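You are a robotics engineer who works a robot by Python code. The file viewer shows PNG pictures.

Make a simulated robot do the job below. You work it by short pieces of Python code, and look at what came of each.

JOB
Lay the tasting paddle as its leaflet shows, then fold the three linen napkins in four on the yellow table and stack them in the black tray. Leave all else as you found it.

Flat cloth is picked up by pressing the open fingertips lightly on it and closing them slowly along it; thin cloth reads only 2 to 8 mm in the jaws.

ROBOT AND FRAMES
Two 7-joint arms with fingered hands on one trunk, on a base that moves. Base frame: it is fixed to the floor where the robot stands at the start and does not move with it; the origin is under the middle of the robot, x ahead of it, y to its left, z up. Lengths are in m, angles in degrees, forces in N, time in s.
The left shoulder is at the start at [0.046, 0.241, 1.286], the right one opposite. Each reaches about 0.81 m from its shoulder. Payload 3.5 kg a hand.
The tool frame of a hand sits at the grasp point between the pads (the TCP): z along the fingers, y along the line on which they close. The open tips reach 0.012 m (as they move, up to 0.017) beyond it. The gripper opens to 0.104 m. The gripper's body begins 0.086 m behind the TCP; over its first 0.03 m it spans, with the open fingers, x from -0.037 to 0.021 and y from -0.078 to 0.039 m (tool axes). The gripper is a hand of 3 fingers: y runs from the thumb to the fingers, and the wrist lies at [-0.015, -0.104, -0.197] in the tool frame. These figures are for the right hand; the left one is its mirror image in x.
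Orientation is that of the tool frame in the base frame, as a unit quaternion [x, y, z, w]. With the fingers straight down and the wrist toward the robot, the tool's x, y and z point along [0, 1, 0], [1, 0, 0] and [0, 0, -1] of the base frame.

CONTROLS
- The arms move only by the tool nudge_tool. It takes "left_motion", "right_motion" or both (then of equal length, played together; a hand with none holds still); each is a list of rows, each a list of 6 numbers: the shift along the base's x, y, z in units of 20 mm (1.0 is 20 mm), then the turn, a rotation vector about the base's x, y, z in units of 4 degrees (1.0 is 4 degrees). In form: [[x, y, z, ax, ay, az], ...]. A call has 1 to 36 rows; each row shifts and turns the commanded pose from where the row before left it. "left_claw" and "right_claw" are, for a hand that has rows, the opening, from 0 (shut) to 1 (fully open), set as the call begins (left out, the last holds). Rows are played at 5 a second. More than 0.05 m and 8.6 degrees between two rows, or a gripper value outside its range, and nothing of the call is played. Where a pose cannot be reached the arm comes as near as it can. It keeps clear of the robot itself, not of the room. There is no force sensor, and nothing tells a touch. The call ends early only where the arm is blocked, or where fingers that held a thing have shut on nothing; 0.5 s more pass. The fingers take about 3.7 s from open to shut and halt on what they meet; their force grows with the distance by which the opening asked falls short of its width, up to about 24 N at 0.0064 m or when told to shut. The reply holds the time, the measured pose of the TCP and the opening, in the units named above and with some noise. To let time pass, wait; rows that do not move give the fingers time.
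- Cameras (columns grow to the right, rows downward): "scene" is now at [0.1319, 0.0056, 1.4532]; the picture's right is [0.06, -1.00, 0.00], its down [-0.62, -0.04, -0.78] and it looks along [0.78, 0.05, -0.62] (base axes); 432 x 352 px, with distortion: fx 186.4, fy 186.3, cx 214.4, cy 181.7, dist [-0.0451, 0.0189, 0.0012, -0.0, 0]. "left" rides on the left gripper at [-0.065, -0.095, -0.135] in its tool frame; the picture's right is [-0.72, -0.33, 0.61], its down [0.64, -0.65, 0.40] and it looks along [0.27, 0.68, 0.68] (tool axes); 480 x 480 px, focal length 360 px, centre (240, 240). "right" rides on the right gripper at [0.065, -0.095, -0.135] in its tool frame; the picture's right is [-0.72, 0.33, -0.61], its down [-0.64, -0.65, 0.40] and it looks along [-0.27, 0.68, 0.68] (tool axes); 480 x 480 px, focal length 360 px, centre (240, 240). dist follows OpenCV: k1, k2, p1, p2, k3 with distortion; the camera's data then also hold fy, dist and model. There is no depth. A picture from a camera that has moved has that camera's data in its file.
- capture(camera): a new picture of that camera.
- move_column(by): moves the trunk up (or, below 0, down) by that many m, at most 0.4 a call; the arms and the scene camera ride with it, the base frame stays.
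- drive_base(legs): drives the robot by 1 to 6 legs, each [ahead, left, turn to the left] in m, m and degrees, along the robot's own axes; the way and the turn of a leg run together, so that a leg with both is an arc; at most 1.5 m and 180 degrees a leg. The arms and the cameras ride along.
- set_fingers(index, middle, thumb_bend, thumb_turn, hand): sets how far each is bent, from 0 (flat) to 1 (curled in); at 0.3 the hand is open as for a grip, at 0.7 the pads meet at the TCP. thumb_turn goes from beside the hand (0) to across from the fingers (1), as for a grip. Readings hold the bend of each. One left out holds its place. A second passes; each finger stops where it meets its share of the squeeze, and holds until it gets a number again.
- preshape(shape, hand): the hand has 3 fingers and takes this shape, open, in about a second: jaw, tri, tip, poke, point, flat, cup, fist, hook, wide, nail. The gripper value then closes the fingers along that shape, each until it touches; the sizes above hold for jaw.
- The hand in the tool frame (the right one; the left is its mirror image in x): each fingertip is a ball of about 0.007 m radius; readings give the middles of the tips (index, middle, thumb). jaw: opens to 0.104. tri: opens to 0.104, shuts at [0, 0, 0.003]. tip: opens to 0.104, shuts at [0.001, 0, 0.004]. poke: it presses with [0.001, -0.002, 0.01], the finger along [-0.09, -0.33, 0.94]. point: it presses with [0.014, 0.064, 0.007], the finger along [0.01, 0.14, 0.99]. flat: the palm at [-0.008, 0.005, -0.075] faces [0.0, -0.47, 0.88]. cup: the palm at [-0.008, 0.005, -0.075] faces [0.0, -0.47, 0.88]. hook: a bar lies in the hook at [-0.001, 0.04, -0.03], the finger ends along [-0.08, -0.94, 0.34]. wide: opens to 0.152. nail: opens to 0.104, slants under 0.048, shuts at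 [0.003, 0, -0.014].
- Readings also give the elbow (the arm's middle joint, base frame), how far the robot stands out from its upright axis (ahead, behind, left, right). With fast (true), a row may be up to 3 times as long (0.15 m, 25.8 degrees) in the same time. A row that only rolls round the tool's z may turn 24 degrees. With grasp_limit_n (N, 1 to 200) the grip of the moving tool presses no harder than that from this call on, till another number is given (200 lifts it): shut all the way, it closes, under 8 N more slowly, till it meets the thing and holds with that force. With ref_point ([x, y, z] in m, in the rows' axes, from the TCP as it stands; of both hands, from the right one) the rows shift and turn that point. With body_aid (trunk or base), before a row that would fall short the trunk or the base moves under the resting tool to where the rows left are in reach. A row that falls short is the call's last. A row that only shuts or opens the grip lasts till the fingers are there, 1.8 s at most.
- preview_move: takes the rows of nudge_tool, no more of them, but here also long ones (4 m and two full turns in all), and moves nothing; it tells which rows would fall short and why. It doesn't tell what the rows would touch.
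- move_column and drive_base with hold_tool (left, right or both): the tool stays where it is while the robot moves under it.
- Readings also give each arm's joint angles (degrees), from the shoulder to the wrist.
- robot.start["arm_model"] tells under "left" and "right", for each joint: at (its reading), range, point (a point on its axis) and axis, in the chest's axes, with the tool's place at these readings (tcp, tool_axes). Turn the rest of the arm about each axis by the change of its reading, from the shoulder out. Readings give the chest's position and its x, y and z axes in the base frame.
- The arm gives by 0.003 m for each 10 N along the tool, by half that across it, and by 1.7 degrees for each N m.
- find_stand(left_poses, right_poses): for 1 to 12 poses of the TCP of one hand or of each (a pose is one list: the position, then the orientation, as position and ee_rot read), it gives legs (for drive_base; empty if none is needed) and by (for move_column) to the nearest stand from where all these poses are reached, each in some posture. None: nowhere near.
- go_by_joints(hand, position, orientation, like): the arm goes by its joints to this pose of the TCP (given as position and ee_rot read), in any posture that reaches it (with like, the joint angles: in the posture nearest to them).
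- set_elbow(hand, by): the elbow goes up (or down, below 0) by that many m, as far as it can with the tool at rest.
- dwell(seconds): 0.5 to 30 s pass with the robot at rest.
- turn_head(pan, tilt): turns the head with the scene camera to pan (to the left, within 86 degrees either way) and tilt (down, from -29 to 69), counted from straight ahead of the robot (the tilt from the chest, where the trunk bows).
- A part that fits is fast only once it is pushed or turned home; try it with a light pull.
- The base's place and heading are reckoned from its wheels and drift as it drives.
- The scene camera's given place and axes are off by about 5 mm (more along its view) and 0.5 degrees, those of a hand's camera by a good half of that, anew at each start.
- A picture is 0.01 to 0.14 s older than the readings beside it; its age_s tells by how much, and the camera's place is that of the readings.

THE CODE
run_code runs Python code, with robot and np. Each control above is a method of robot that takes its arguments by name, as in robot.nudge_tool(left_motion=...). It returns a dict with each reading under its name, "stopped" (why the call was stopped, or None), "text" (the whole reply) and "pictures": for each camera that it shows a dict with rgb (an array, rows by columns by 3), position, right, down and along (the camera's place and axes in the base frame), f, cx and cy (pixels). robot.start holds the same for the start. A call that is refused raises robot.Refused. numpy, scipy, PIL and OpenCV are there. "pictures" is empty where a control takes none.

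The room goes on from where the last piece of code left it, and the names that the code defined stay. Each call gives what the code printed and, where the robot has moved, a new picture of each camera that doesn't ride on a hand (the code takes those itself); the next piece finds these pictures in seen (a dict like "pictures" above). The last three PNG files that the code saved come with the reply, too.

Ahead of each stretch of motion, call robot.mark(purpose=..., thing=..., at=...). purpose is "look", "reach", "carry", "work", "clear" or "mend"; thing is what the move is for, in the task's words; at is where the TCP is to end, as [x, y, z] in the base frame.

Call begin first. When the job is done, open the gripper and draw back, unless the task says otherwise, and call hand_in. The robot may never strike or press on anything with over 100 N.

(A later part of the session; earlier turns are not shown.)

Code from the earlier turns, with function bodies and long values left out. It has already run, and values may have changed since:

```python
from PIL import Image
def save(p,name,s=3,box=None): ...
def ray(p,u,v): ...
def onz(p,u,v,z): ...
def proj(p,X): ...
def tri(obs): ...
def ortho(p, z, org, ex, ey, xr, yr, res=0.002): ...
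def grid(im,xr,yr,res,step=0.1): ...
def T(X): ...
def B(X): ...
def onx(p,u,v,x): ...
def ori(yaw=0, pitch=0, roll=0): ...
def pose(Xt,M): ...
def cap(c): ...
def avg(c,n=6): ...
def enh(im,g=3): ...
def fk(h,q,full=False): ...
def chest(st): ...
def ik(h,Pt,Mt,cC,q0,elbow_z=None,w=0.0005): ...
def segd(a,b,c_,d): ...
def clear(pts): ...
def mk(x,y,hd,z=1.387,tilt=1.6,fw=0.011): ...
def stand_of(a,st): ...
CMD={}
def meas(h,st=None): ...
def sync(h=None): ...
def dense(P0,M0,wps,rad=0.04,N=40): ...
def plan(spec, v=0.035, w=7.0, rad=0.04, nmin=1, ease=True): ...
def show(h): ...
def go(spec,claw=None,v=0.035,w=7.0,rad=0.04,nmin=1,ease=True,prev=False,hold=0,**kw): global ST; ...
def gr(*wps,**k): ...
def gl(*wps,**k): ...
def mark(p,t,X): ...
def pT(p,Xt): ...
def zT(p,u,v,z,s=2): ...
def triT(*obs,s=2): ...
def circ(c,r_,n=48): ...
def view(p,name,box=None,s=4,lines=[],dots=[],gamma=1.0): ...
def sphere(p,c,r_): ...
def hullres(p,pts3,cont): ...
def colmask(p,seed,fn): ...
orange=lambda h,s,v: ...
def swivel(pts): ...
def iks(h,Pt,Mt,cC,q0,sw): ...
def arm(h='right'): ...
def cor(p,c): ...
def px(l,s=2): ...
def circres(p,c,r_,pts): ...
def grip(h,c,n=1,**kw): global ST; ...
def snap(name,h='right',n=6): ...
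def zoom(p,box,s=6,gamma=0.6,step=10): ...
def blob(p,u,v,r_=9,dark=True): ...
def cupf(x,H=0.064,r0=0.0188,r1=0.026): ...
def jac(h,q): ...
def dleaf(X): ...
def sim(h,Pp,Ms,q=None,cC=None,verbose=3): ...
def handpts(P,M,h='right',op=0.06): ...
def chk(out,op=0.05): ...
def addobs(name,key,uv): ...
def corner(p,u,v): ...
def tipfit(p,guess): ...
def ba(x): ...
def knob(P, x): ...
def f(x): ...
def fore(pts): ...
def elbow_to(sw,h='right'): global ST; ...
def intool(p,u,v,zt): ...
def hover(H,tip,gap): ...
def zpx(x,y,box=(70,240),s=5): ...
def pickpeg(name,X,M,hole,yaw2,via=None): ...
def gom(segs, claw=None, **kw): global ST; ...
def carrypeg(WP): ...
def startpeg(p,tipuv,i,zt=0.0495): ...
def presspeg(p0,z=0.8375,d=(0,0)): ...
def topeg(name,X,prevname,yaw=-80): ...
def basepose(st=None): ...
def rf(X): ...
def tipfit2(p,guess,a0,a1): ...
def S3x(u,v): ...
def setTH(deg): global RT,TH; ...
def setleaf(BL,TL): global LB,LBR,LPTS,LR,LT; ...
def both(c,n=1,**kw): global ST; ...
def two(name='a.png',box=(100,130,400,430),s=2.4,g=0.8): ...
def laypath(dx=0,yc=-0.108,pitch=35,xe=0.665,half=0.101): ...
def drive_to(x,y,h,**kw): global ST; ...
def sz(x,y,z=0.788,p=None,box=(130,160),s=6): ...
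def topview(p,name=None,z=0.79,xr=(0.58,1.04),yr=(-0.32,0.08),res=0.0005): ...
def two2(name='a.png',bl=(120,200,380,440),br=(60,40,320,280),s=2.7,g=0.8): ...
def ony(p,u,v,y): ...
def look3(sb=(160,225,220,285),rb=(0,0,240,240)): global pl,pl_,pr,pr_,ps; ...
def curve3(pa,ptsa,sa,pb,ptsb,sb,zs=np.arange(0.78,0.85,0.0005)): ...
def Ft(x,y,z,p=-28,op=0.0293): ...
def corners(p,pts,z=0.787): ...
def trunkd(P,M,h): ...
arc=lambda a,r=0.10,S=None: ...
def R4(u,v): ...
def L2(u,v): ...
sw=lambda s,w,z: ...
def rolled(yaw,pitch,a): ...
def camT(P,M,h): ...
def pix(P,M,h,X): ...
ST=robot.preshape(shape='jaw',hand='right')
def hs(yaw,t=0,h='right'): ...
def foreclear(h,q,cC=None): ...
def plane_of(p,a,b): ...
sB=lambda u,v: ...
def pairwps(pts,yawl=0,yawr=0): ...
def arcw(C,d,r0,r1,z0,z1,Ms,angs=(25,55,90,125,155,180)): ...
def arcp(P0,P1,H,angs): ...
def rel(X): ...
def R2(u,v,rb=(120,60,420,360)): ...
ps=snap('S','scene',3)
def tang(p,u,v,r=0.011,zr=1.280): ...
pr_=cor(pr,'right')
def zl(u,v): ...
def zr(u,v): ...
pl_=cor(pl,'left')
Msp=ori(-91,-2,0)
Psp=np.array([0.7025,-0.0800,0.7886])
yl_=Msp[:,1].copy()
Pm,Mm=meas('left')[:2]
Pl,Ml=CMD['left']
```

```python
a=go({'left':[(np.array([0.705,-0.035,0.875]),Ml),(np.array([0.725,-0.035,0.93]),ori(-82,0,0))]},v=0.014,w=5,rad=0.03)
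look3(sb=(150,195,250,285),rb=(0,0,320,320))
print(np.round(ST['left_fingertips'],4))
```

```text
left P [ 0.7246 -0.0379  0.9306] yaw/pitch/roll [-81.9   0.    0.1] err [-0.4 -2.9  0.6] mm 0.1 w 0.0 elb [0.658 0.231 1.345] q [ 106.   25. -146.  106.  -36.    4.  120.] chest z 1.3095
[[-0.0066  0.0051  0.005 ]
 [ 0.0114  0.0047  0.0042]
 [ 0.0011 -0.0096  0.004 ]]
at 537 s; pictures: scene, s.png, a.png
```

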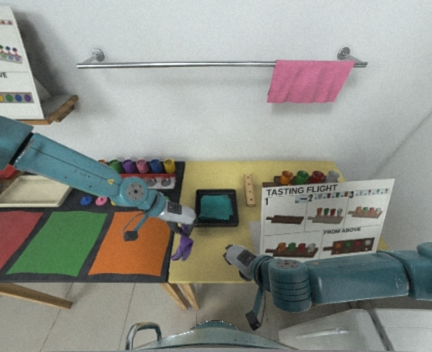

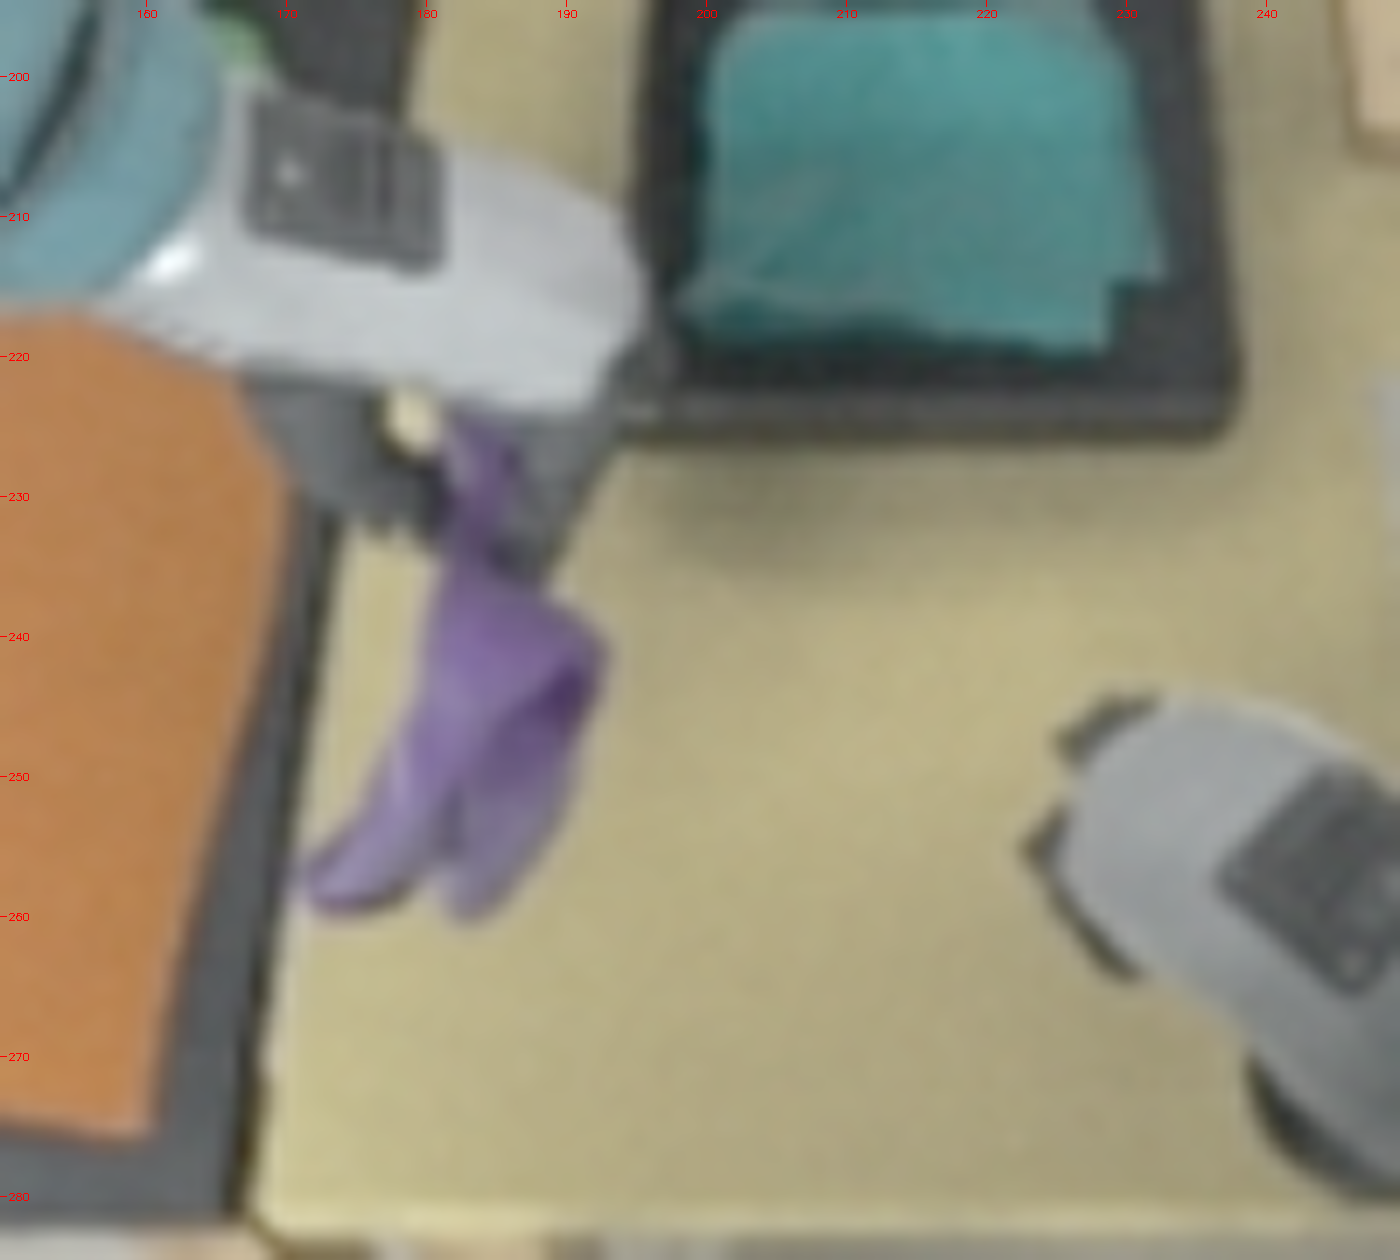

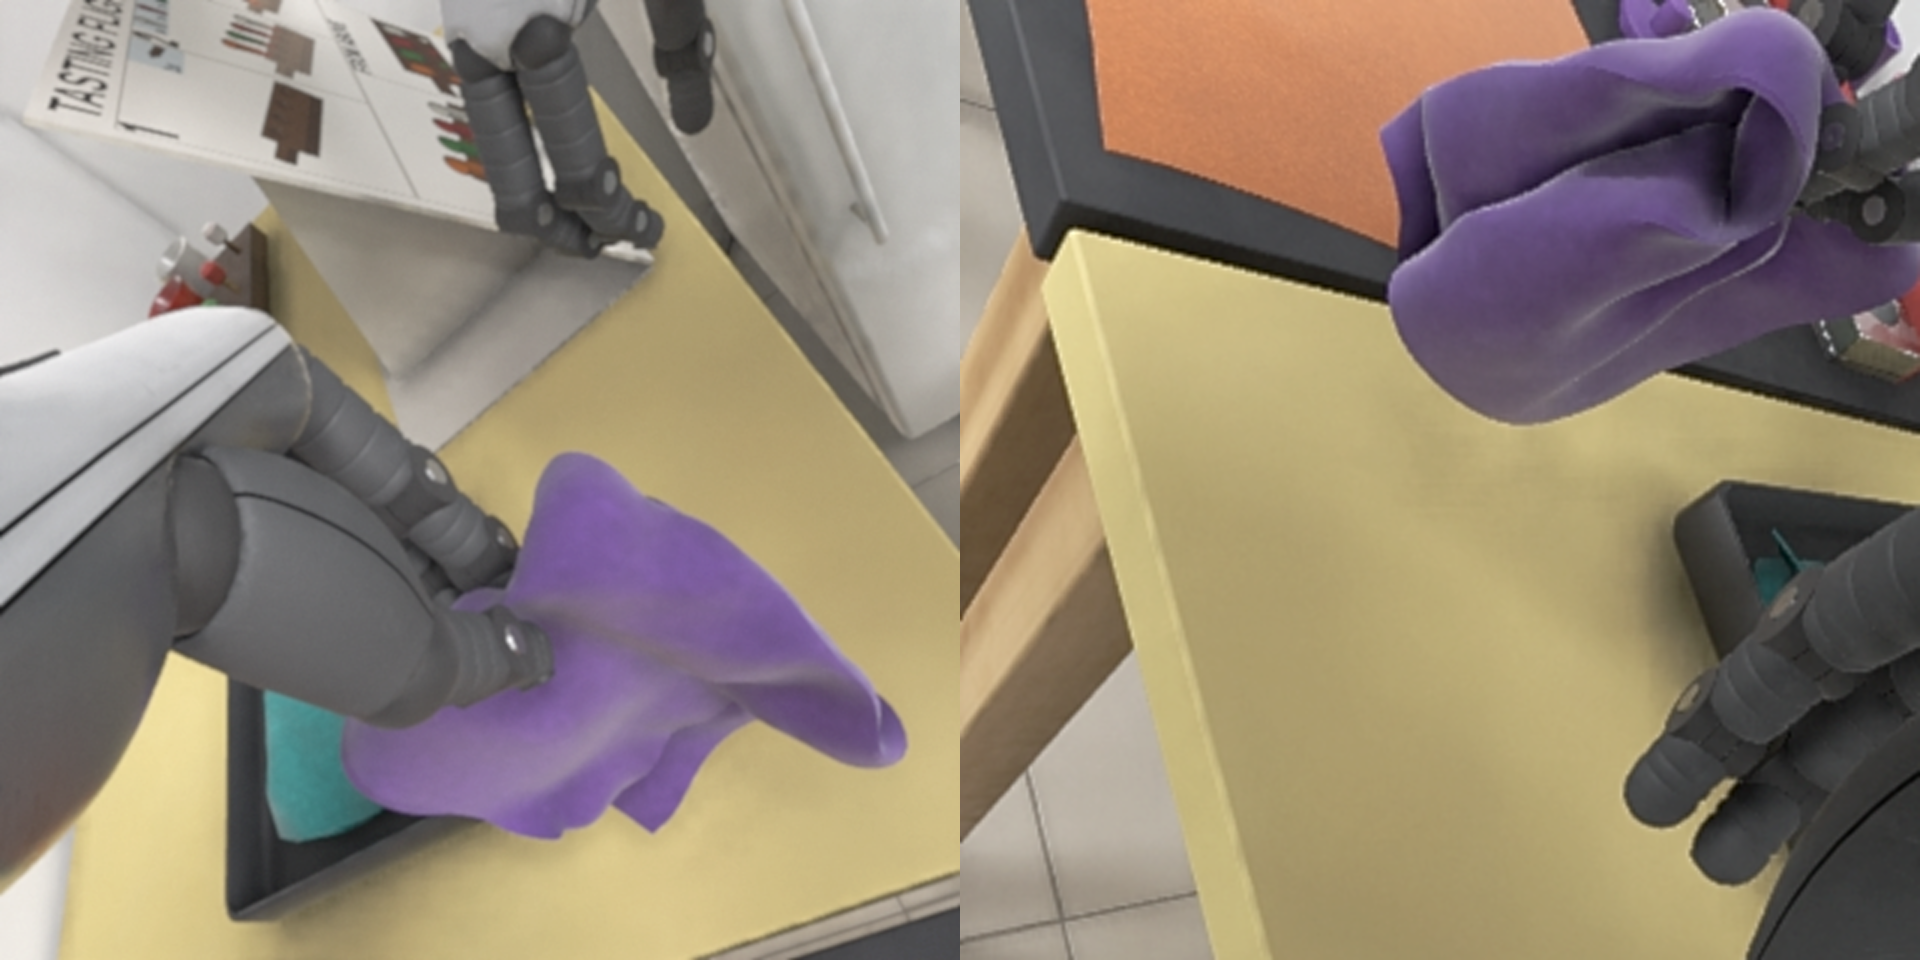

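```python
Pm,Mm=meas('left')[:2]
def R3(u,v): return ((u-960+.5)/3-.5,(v+.5)/3-.5)
for nm,l,r in (('a',(655,831),(1381,133)),('b',(895,765),(1381,133)),('c',(905,740),(1425,90)),('d',(655,831),(1425,90)),('e',(885,700),(1425,90)),('kink',(572,455),(1790,200))):
    X=tri([(pl_,*L2(*l)),(pr_,*R3(*r))]);print(nm,T(X[0]).round(4),rel(T(X[0])),X[1])
X=tri([(pl_,*L2(903,745)),(ps,150+305/14-.5,195+885/14-.5)]);print('F top',T(X[0]).round(4),rel(T(X[0])),X[1])
X=tri([(pr_,*R3(1390,290)),(ps,150+465/14-.5,195+922/14-.5)]);print('F bot',T(X[0]).round(4),rel(T(X[0])),X[1])
for nm,(u,v) in {'L3c':(655,831),'L4c':(558,838),'Bsp':(345,750)}.items():
    o=T(pl_['position']);dd=zT(pl_,u,v,0.8)-o
    for zz in (0.0,0.06,0.08,0.10,0.12):
        t=(zz-(Mm.T@(o-Pm))[2])/(Mm.T@dd)[2];X=rel(o+t*dd);print(nm,X,np.linalg.norm(X).round(3),end=' | ')
    print()
pl=snap('L','left',4);pr=snap('R','right',4)
Image.fromarray(view(pl,None,(150,210,480,440),5,gamma=0.6)).save('a.png')
Image.fromarray(view(pr,None,(125,0,345,155),7,gamma=0.55)).save('b.png')
```

```text
a [0.7062 0.0153 0.8583] [-0.0109 -0.0553  0.0722] [0.0306, 0.0306]
b [0.6713 0.0106 0.8562] [-0.0461 -0.0556  0.0743] [0.0021, 0.0021]
c [0.6676 0.0082 0.8745] [-0.05   -0.0537  0.056 ] [0.0016, 0.0016]
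d [0.7056 0.0171 0.8723] [-0.0112 -0.0572  0.0582] [0.0256, 0.0256]
e [0.6646 0.0014 0.879 ] [-0.054  -0.0474  0.0515] [0.0004, 0.0004]
kink [ 0.6925 -0.0642  0.9356] [-0.0354  0.0216 -0.0051] [0.0018, 0.0018]
F top [0.6666 0.0099 0.8719] [-0.0508 -0.0555  0.0585] [0.001, 0.001]
F bot [ 0.6695 -0.0216  0.8398] [-0.0524 -0.0239  0.0907] [0.0011, 0.0011]
L3c [-0.0103 -0.0583 -0.    ] 0.059 | L3c [ 0.0135 -0.0414  0.06  ] 0.074 | L3c [ 0.0215 -0.0358  0.08  ] 0.09 | L3c [ 0.0294 -0.0302  0.1   ] 0.109 | L3c [ 0.0373 -0.0245  0.12  ] 0.128 | 
L4c [ 0.0087 -0.0498 -0.    ] 0.051 | L4c [ 0.041  -0.0292  0.06  ] 0.078 | L4c [ 0.0518 -0.0223  0.08  ] 0.098 | L4c [ 0.0626 -0.0154  0.1   ] 0.119 | L4c [ 0.0734 -0.0085  0.12  ] 0.141 | 
Bsp [ 0.0571 -0.002  -0.    ] 0.057 | Bsp [0.1112 0.0402 0.06  ] 0.133 | Bsp [0.1292 0.0542 0.08  ] 0.161 | Bsp [0.1472 0.0683 0.1   ] 0.191 | Bsp [0.1653 0.0823 0.12  ] 0.22 |
at 537 s; pictures: a.png, b.png
```

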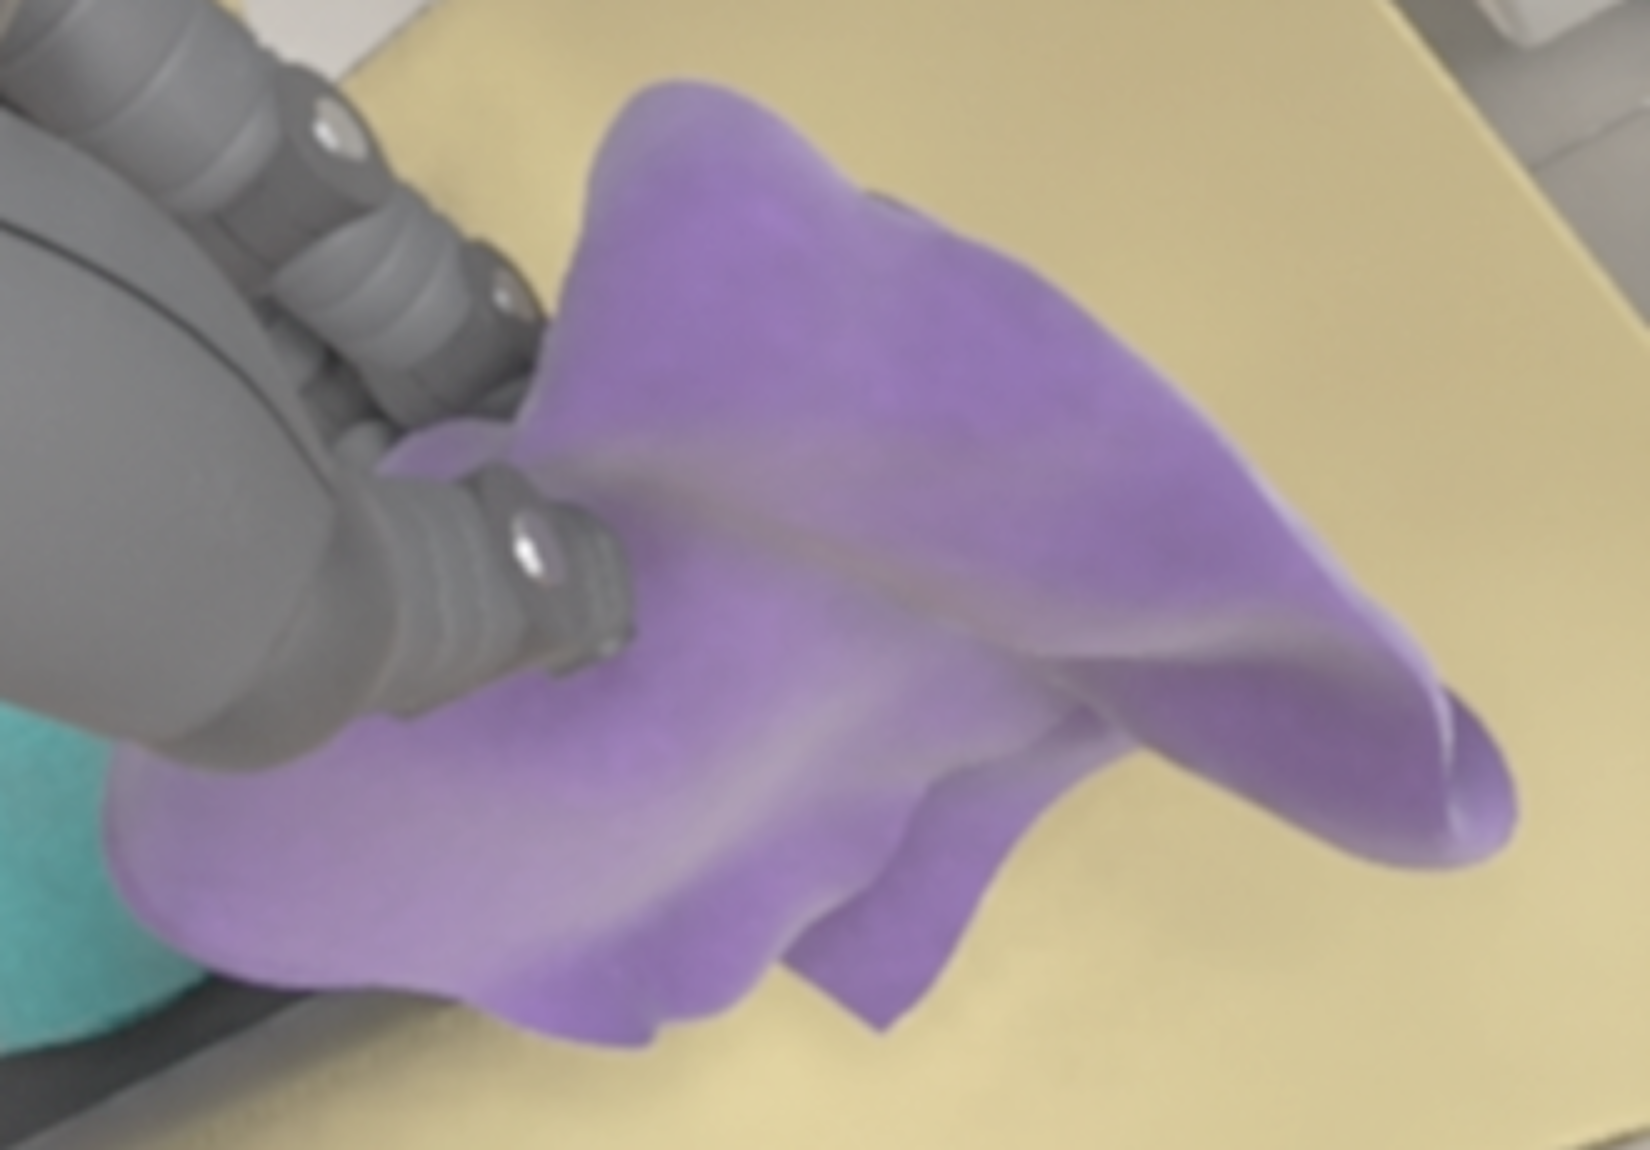

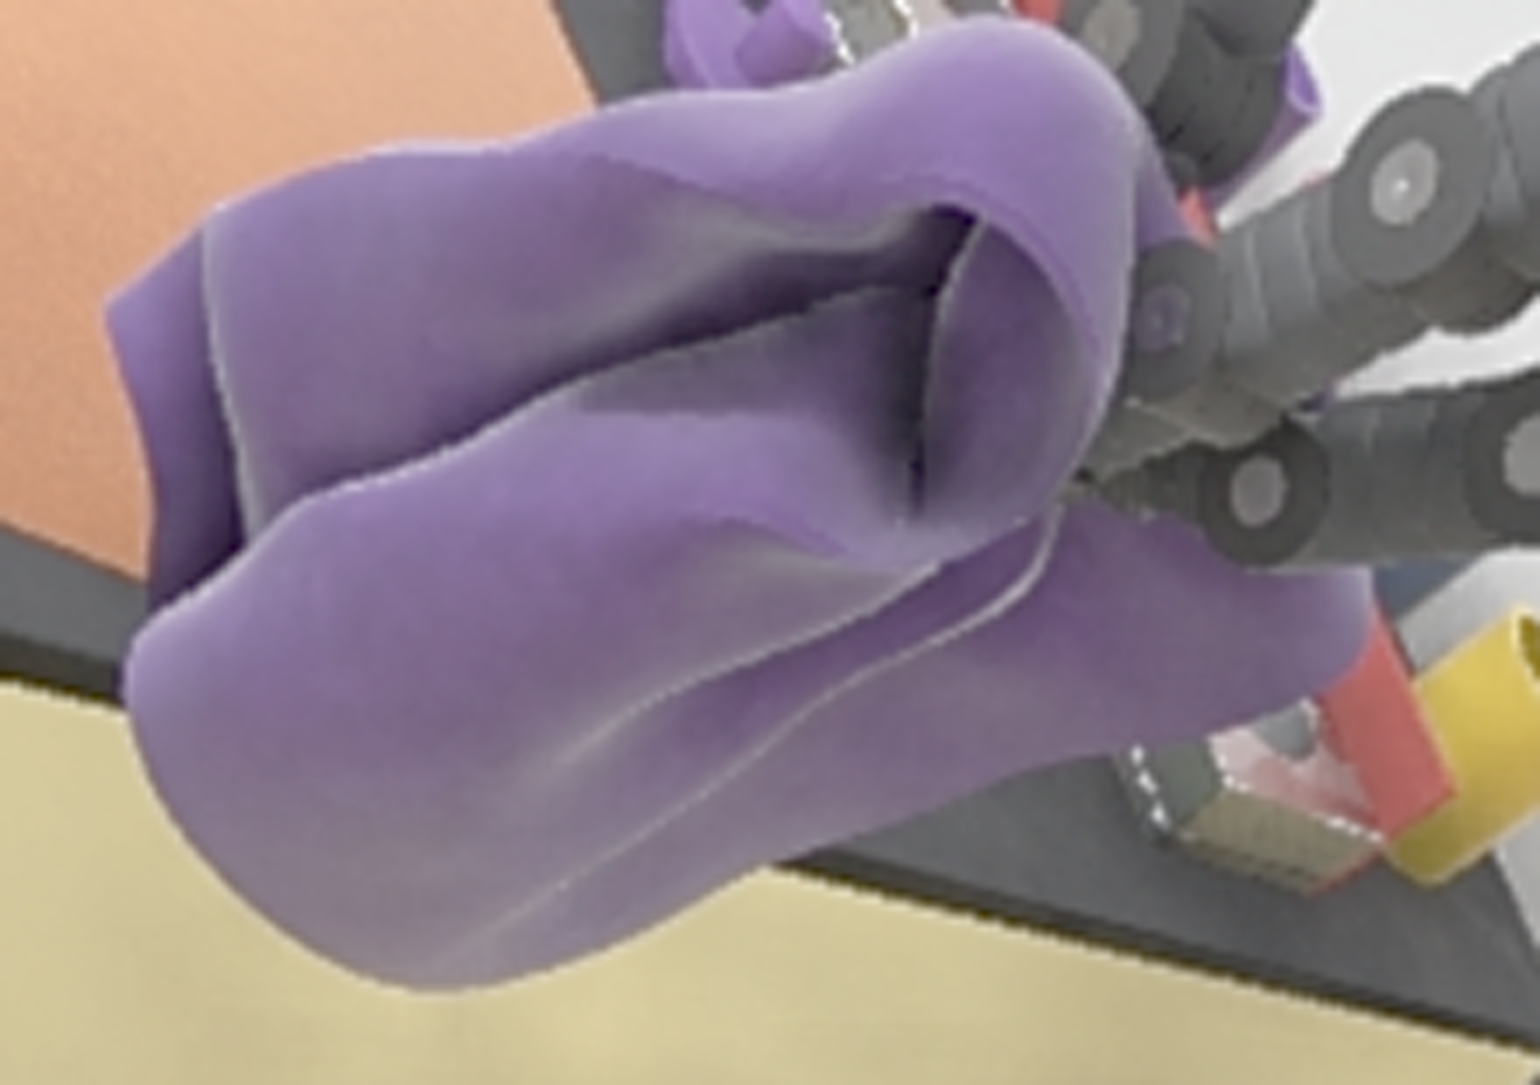

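```python
import inspect
sync(); show('left'); show('right')
look3()
```

```text
left P [ 0.7246 -0.0379  0.9306] yaw/pitch/roll [-81.9   0.    0.1] err [0. 0. 0.] mm 0.0 w 0.0 elb [0.658 0.231 1.345] q [ 106.   25. -146.  106.  -36.    4.  120.] chest z 1.3095
right P [ 0.6307 -0.1918  0.895 ] yaw/pitch/roll [38.1  1.9 -5. ] err [0. 0. 0.] mm 0.0 w 0.0362 elb [ 0.544 -0.536  1.125] q [ 47.  40. -97. 131.   3. -71.  61.] chest z 1.3095
at 537 s; pictures: s.png, a.png
```

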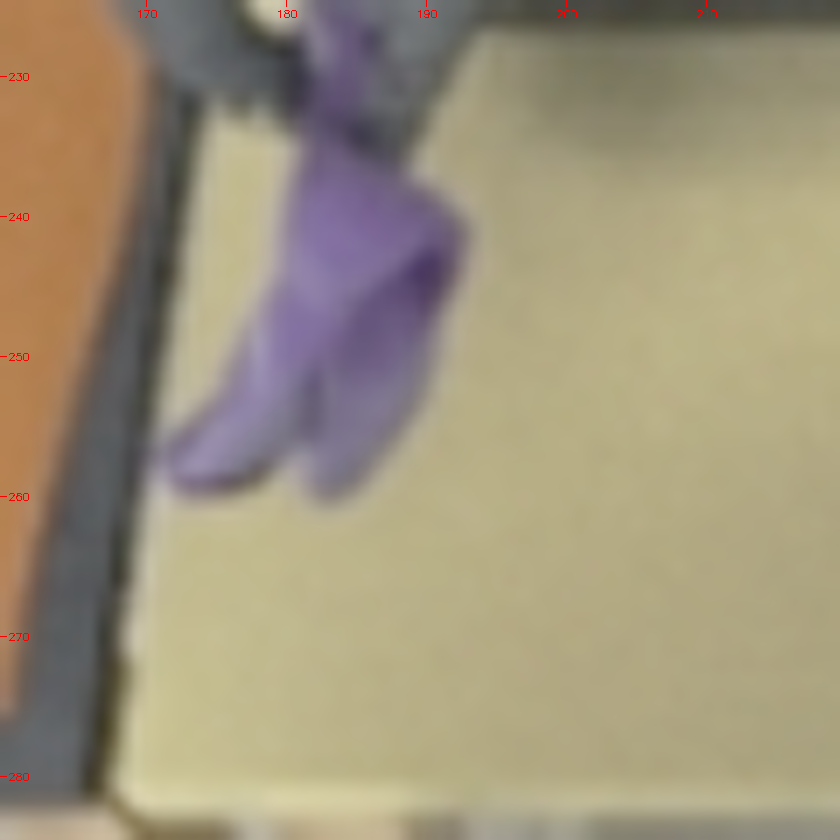

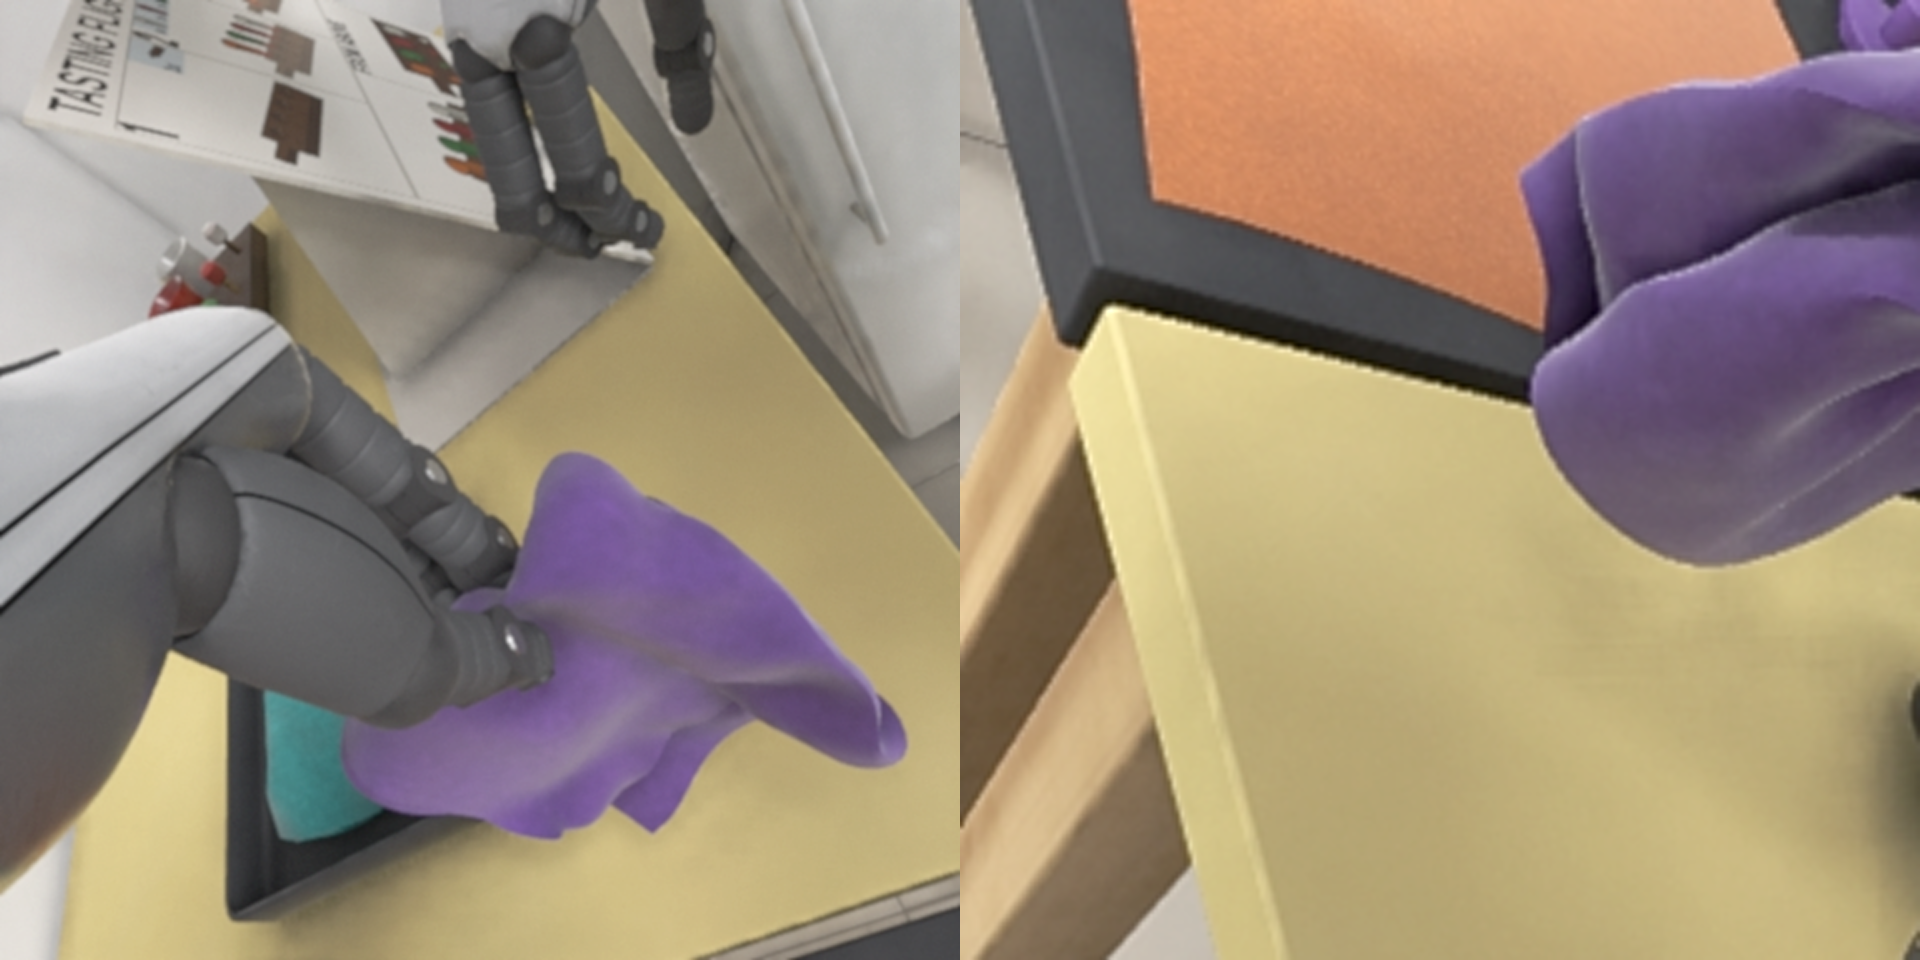

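```python
from PIL import Image
Image.fromarray(ps['rgb']).resize((1296,1056),Image.LANCZOS).save('s.png')
Image.fromarray(pr['rgb']).resize((1200,1200),Image.LANCZOS).save('a.png')
ty=-0.131
wps=[((0.80,-0.09,0.94),ori(-38,3)),((0.852,ty,0.93),ori(-2,5)),((0.864,ty,0.905),ori(0,6)),((0.876,ty,0.888),ori(0,7)),((0.904,ty,0.857),ori(0,8)),((0.926,ty,0.833),ori(0,9)),((0.940,ty,0.821),ori(0,10))]
r=go({'left':[(np.array(p),M) for p,M in wps]},prev=True)
print(r if not isinstance(r,dict) else r.get('text'))
```

```text
17 left hand would fall short: row 8, 9, 10, 11, 12, 13 (row 8: joint 5, 7 at its end (1 is at the shoulder); short by 0.013 m and 7.0 degrees; another posture of the arm reaches the last pose; with body_aid the robot looks for a place from which the rows are in reach)
left fingertips at the last pose, as now bent (base frame): [[0.857, 0.422, 0.817], [0.846, 0.438, 0.818], [0.841, 0.421, 0.816]]
None
at 537 s; pictures: scene, s.png, a.png
```

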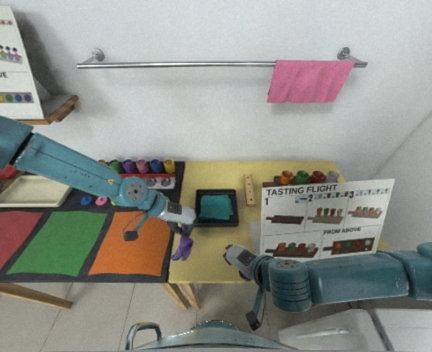

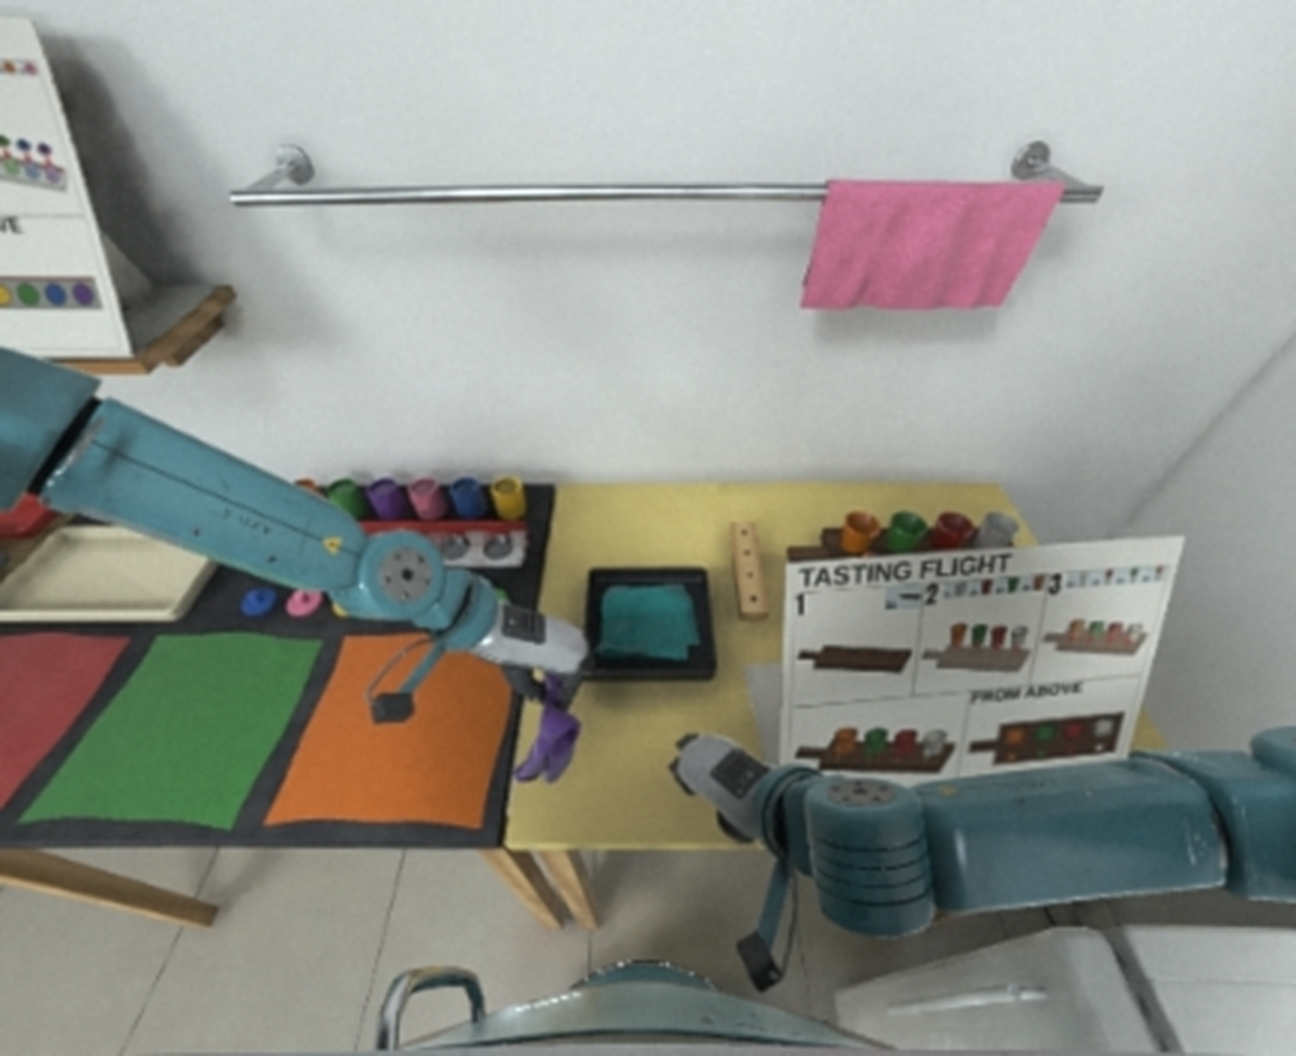

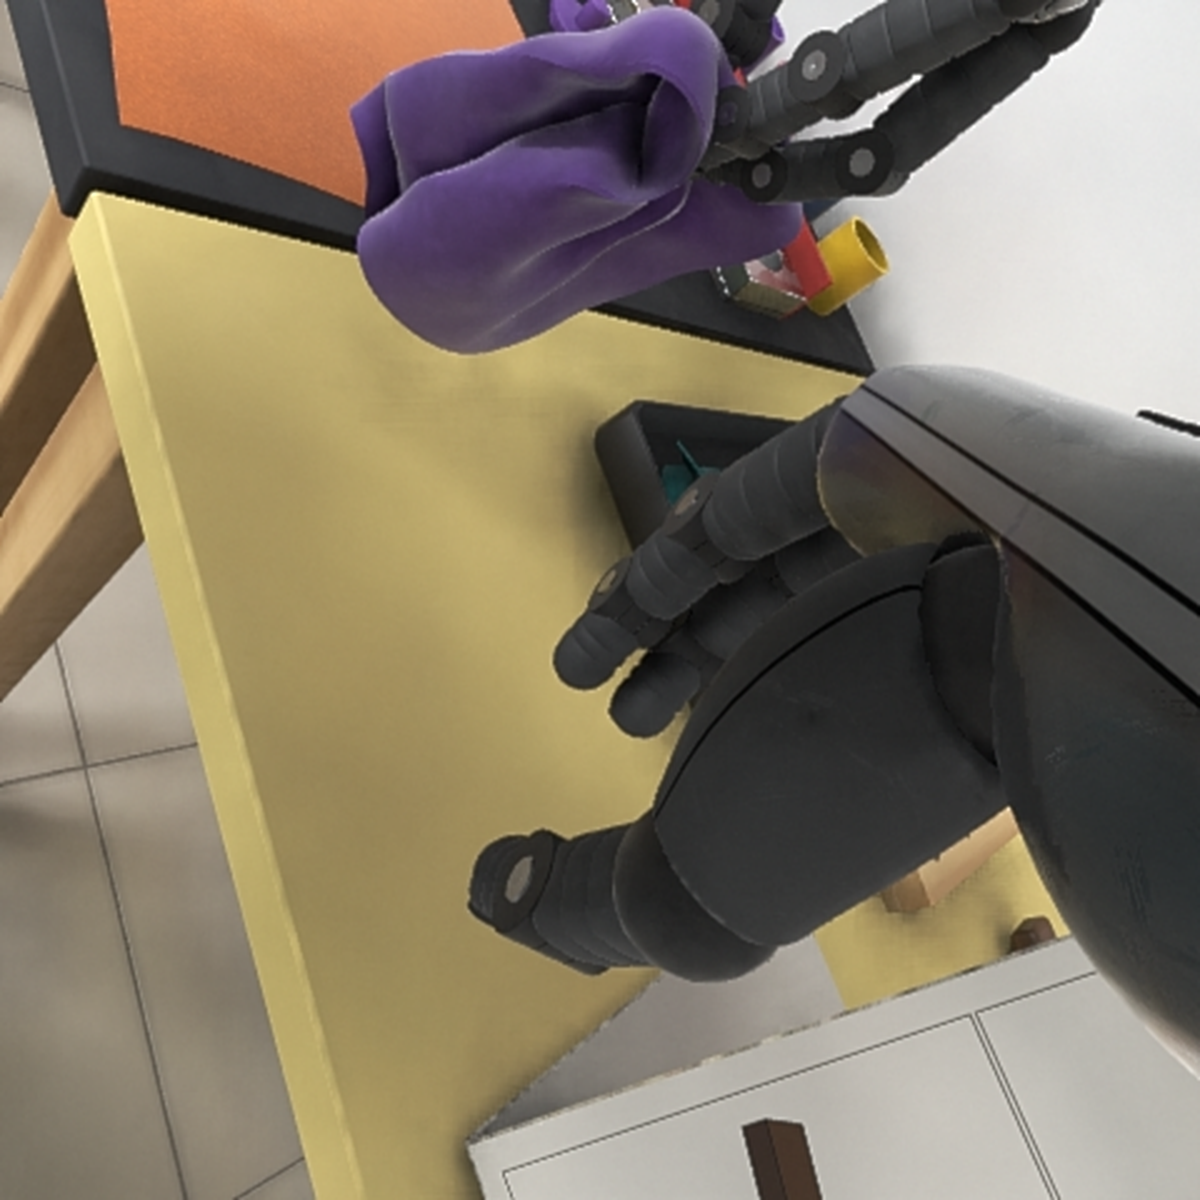

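```python
am=robot.start['arm_model']['left']
print([ (j['range']) for j in am['joints']] if isinstance(am,dict) and 'joints' in am else am)
def pv(wps,**kw):
    go({'left':[(np.array(p,float),M) for p,M in wps]},prev=True,**kw)
tail=[((0.864,ty,0.905),ori(0,6)),((0.876,ty,0.888),ori(0,7)),((0.904,ty,0.857),ori(0,8)),((0.926,ty,0.833),ori(0,9)),((0.940,ty,0.821),ori(0,10))]
pv([((0.80,-0.09,0.94),ori(-38,3)),((0.852,ty,0.93),ori(-2,5))]+tail,w=3.5)
pv([((0.74,-0.07,0.94),ori(-38,3)),((0.80,-0.11,0.93),ori(-10,5)),((0.852,ty,0.93),ori(-2,5))]+tail,w=5)
```

```text
{'at': [13.34, 19.62, -11.44, 125.41, 11.57, -93.61, 20.28], 'range': [[-66.0, 170.0], [-23.0, 147.0], [-147.0, 147.0], [2.0, 144.0], [-164.0, 164.0], [-115.0, 115.0], [-172.0, 172.0]], 'point': [[0.02, 0.1735, 0.0], [0.02, 0.2405, 0.0], [0.0397, 0.2709, -0.0829], [0.1134, 0.3364, -0.2718], [0.1937, 0.3103, -0.2315], [0.3194, 0.2446, -0.1061], [0.3556, 0.2446, -0.1476]], 'axis': [[0.0, -1.0, 0.0], [0.973, 0.0, 0.2307], [-0.2173, -0.3358, 0.9165], [-0.117, -0.9232, -0.366], [-0.6639, 0.3468, -0.6626], [-0.2628, -0.9377, -0.2275], [-0.657, 0.0012, 0.7539]], 'slides': [False, False, False, False, False, False, False], 'tcp': [0.4376, 0.2293, -0.2954], 'tool_axes': [[0.0016, 1.0, -0.0002], [0.9975, -0.0015, 0.071], [0.071, -0.0004, -0.9975]]}
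29 every row is in reach
left fingertips at the last pose, as now bent (base frame): [[0.857, 0.423, 0.817], [0.845, 0.438, 0.818], [0.84, 0.421, 0.816]]
22 left hand would fall short: row 10, 11, 12, 13, 14, 15, 16, 17, 18 (row 10: joint 5, 7 at its end (1 is at the shoulder); short by 0.004 m and 3.0 degrees; another posture of the arm reaches the last pose; with body_aid the robot looks for a place from which the rows are in reach)
left fingertips at the last pose, as now bent (base frame): [[0.858, 0.423, 0.817], [0.846, 0.438, 0.818], [0.841, 0.421, 0.815]]
at 537 s; pictures: scene
```

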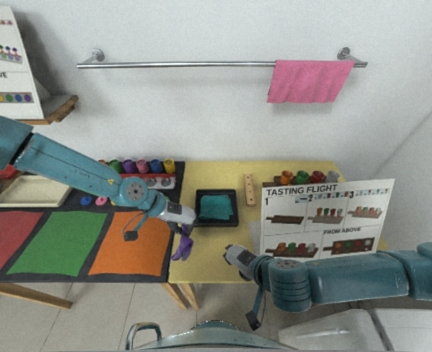

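```python
mark('carry','purple napkin into the black tray',(0.94,ty,0.82))
r=go({'left':[(np.array((0.79,-0.09,0.94)),ori(-38,3)),(np.array((0.842,ty,0.932)),ori(0,5))]},w=3.3)
show('left')
look3(sb=(185,185,250,250),rb=(0,0,480,480))
```

```text
left P [ 0.7916 -0.0885  0.9382] yaw/pitch/roll [-38.3   2.8  -0.2] err [-50.4  42.5   6.2] mm 38.4 w 0.0 elb [0.484 0.119 1.024] q [  19.    3.  -26.  105. -164.   79.  172.] chest z 1.3094
left P [ 0.7916 -0.0885  0.9382] yaw/pitch/roll [-38.3   2.8  -0.2] err [-50.4  42.5   6.2] mm 38.4 w 0.0 elb [0.484 0.119 1.024] q [  19.    3.  -26.  105. -164.   79.  172.] chest z 1.3094
at 542 s; pictures: scene, s.png, a.png
```

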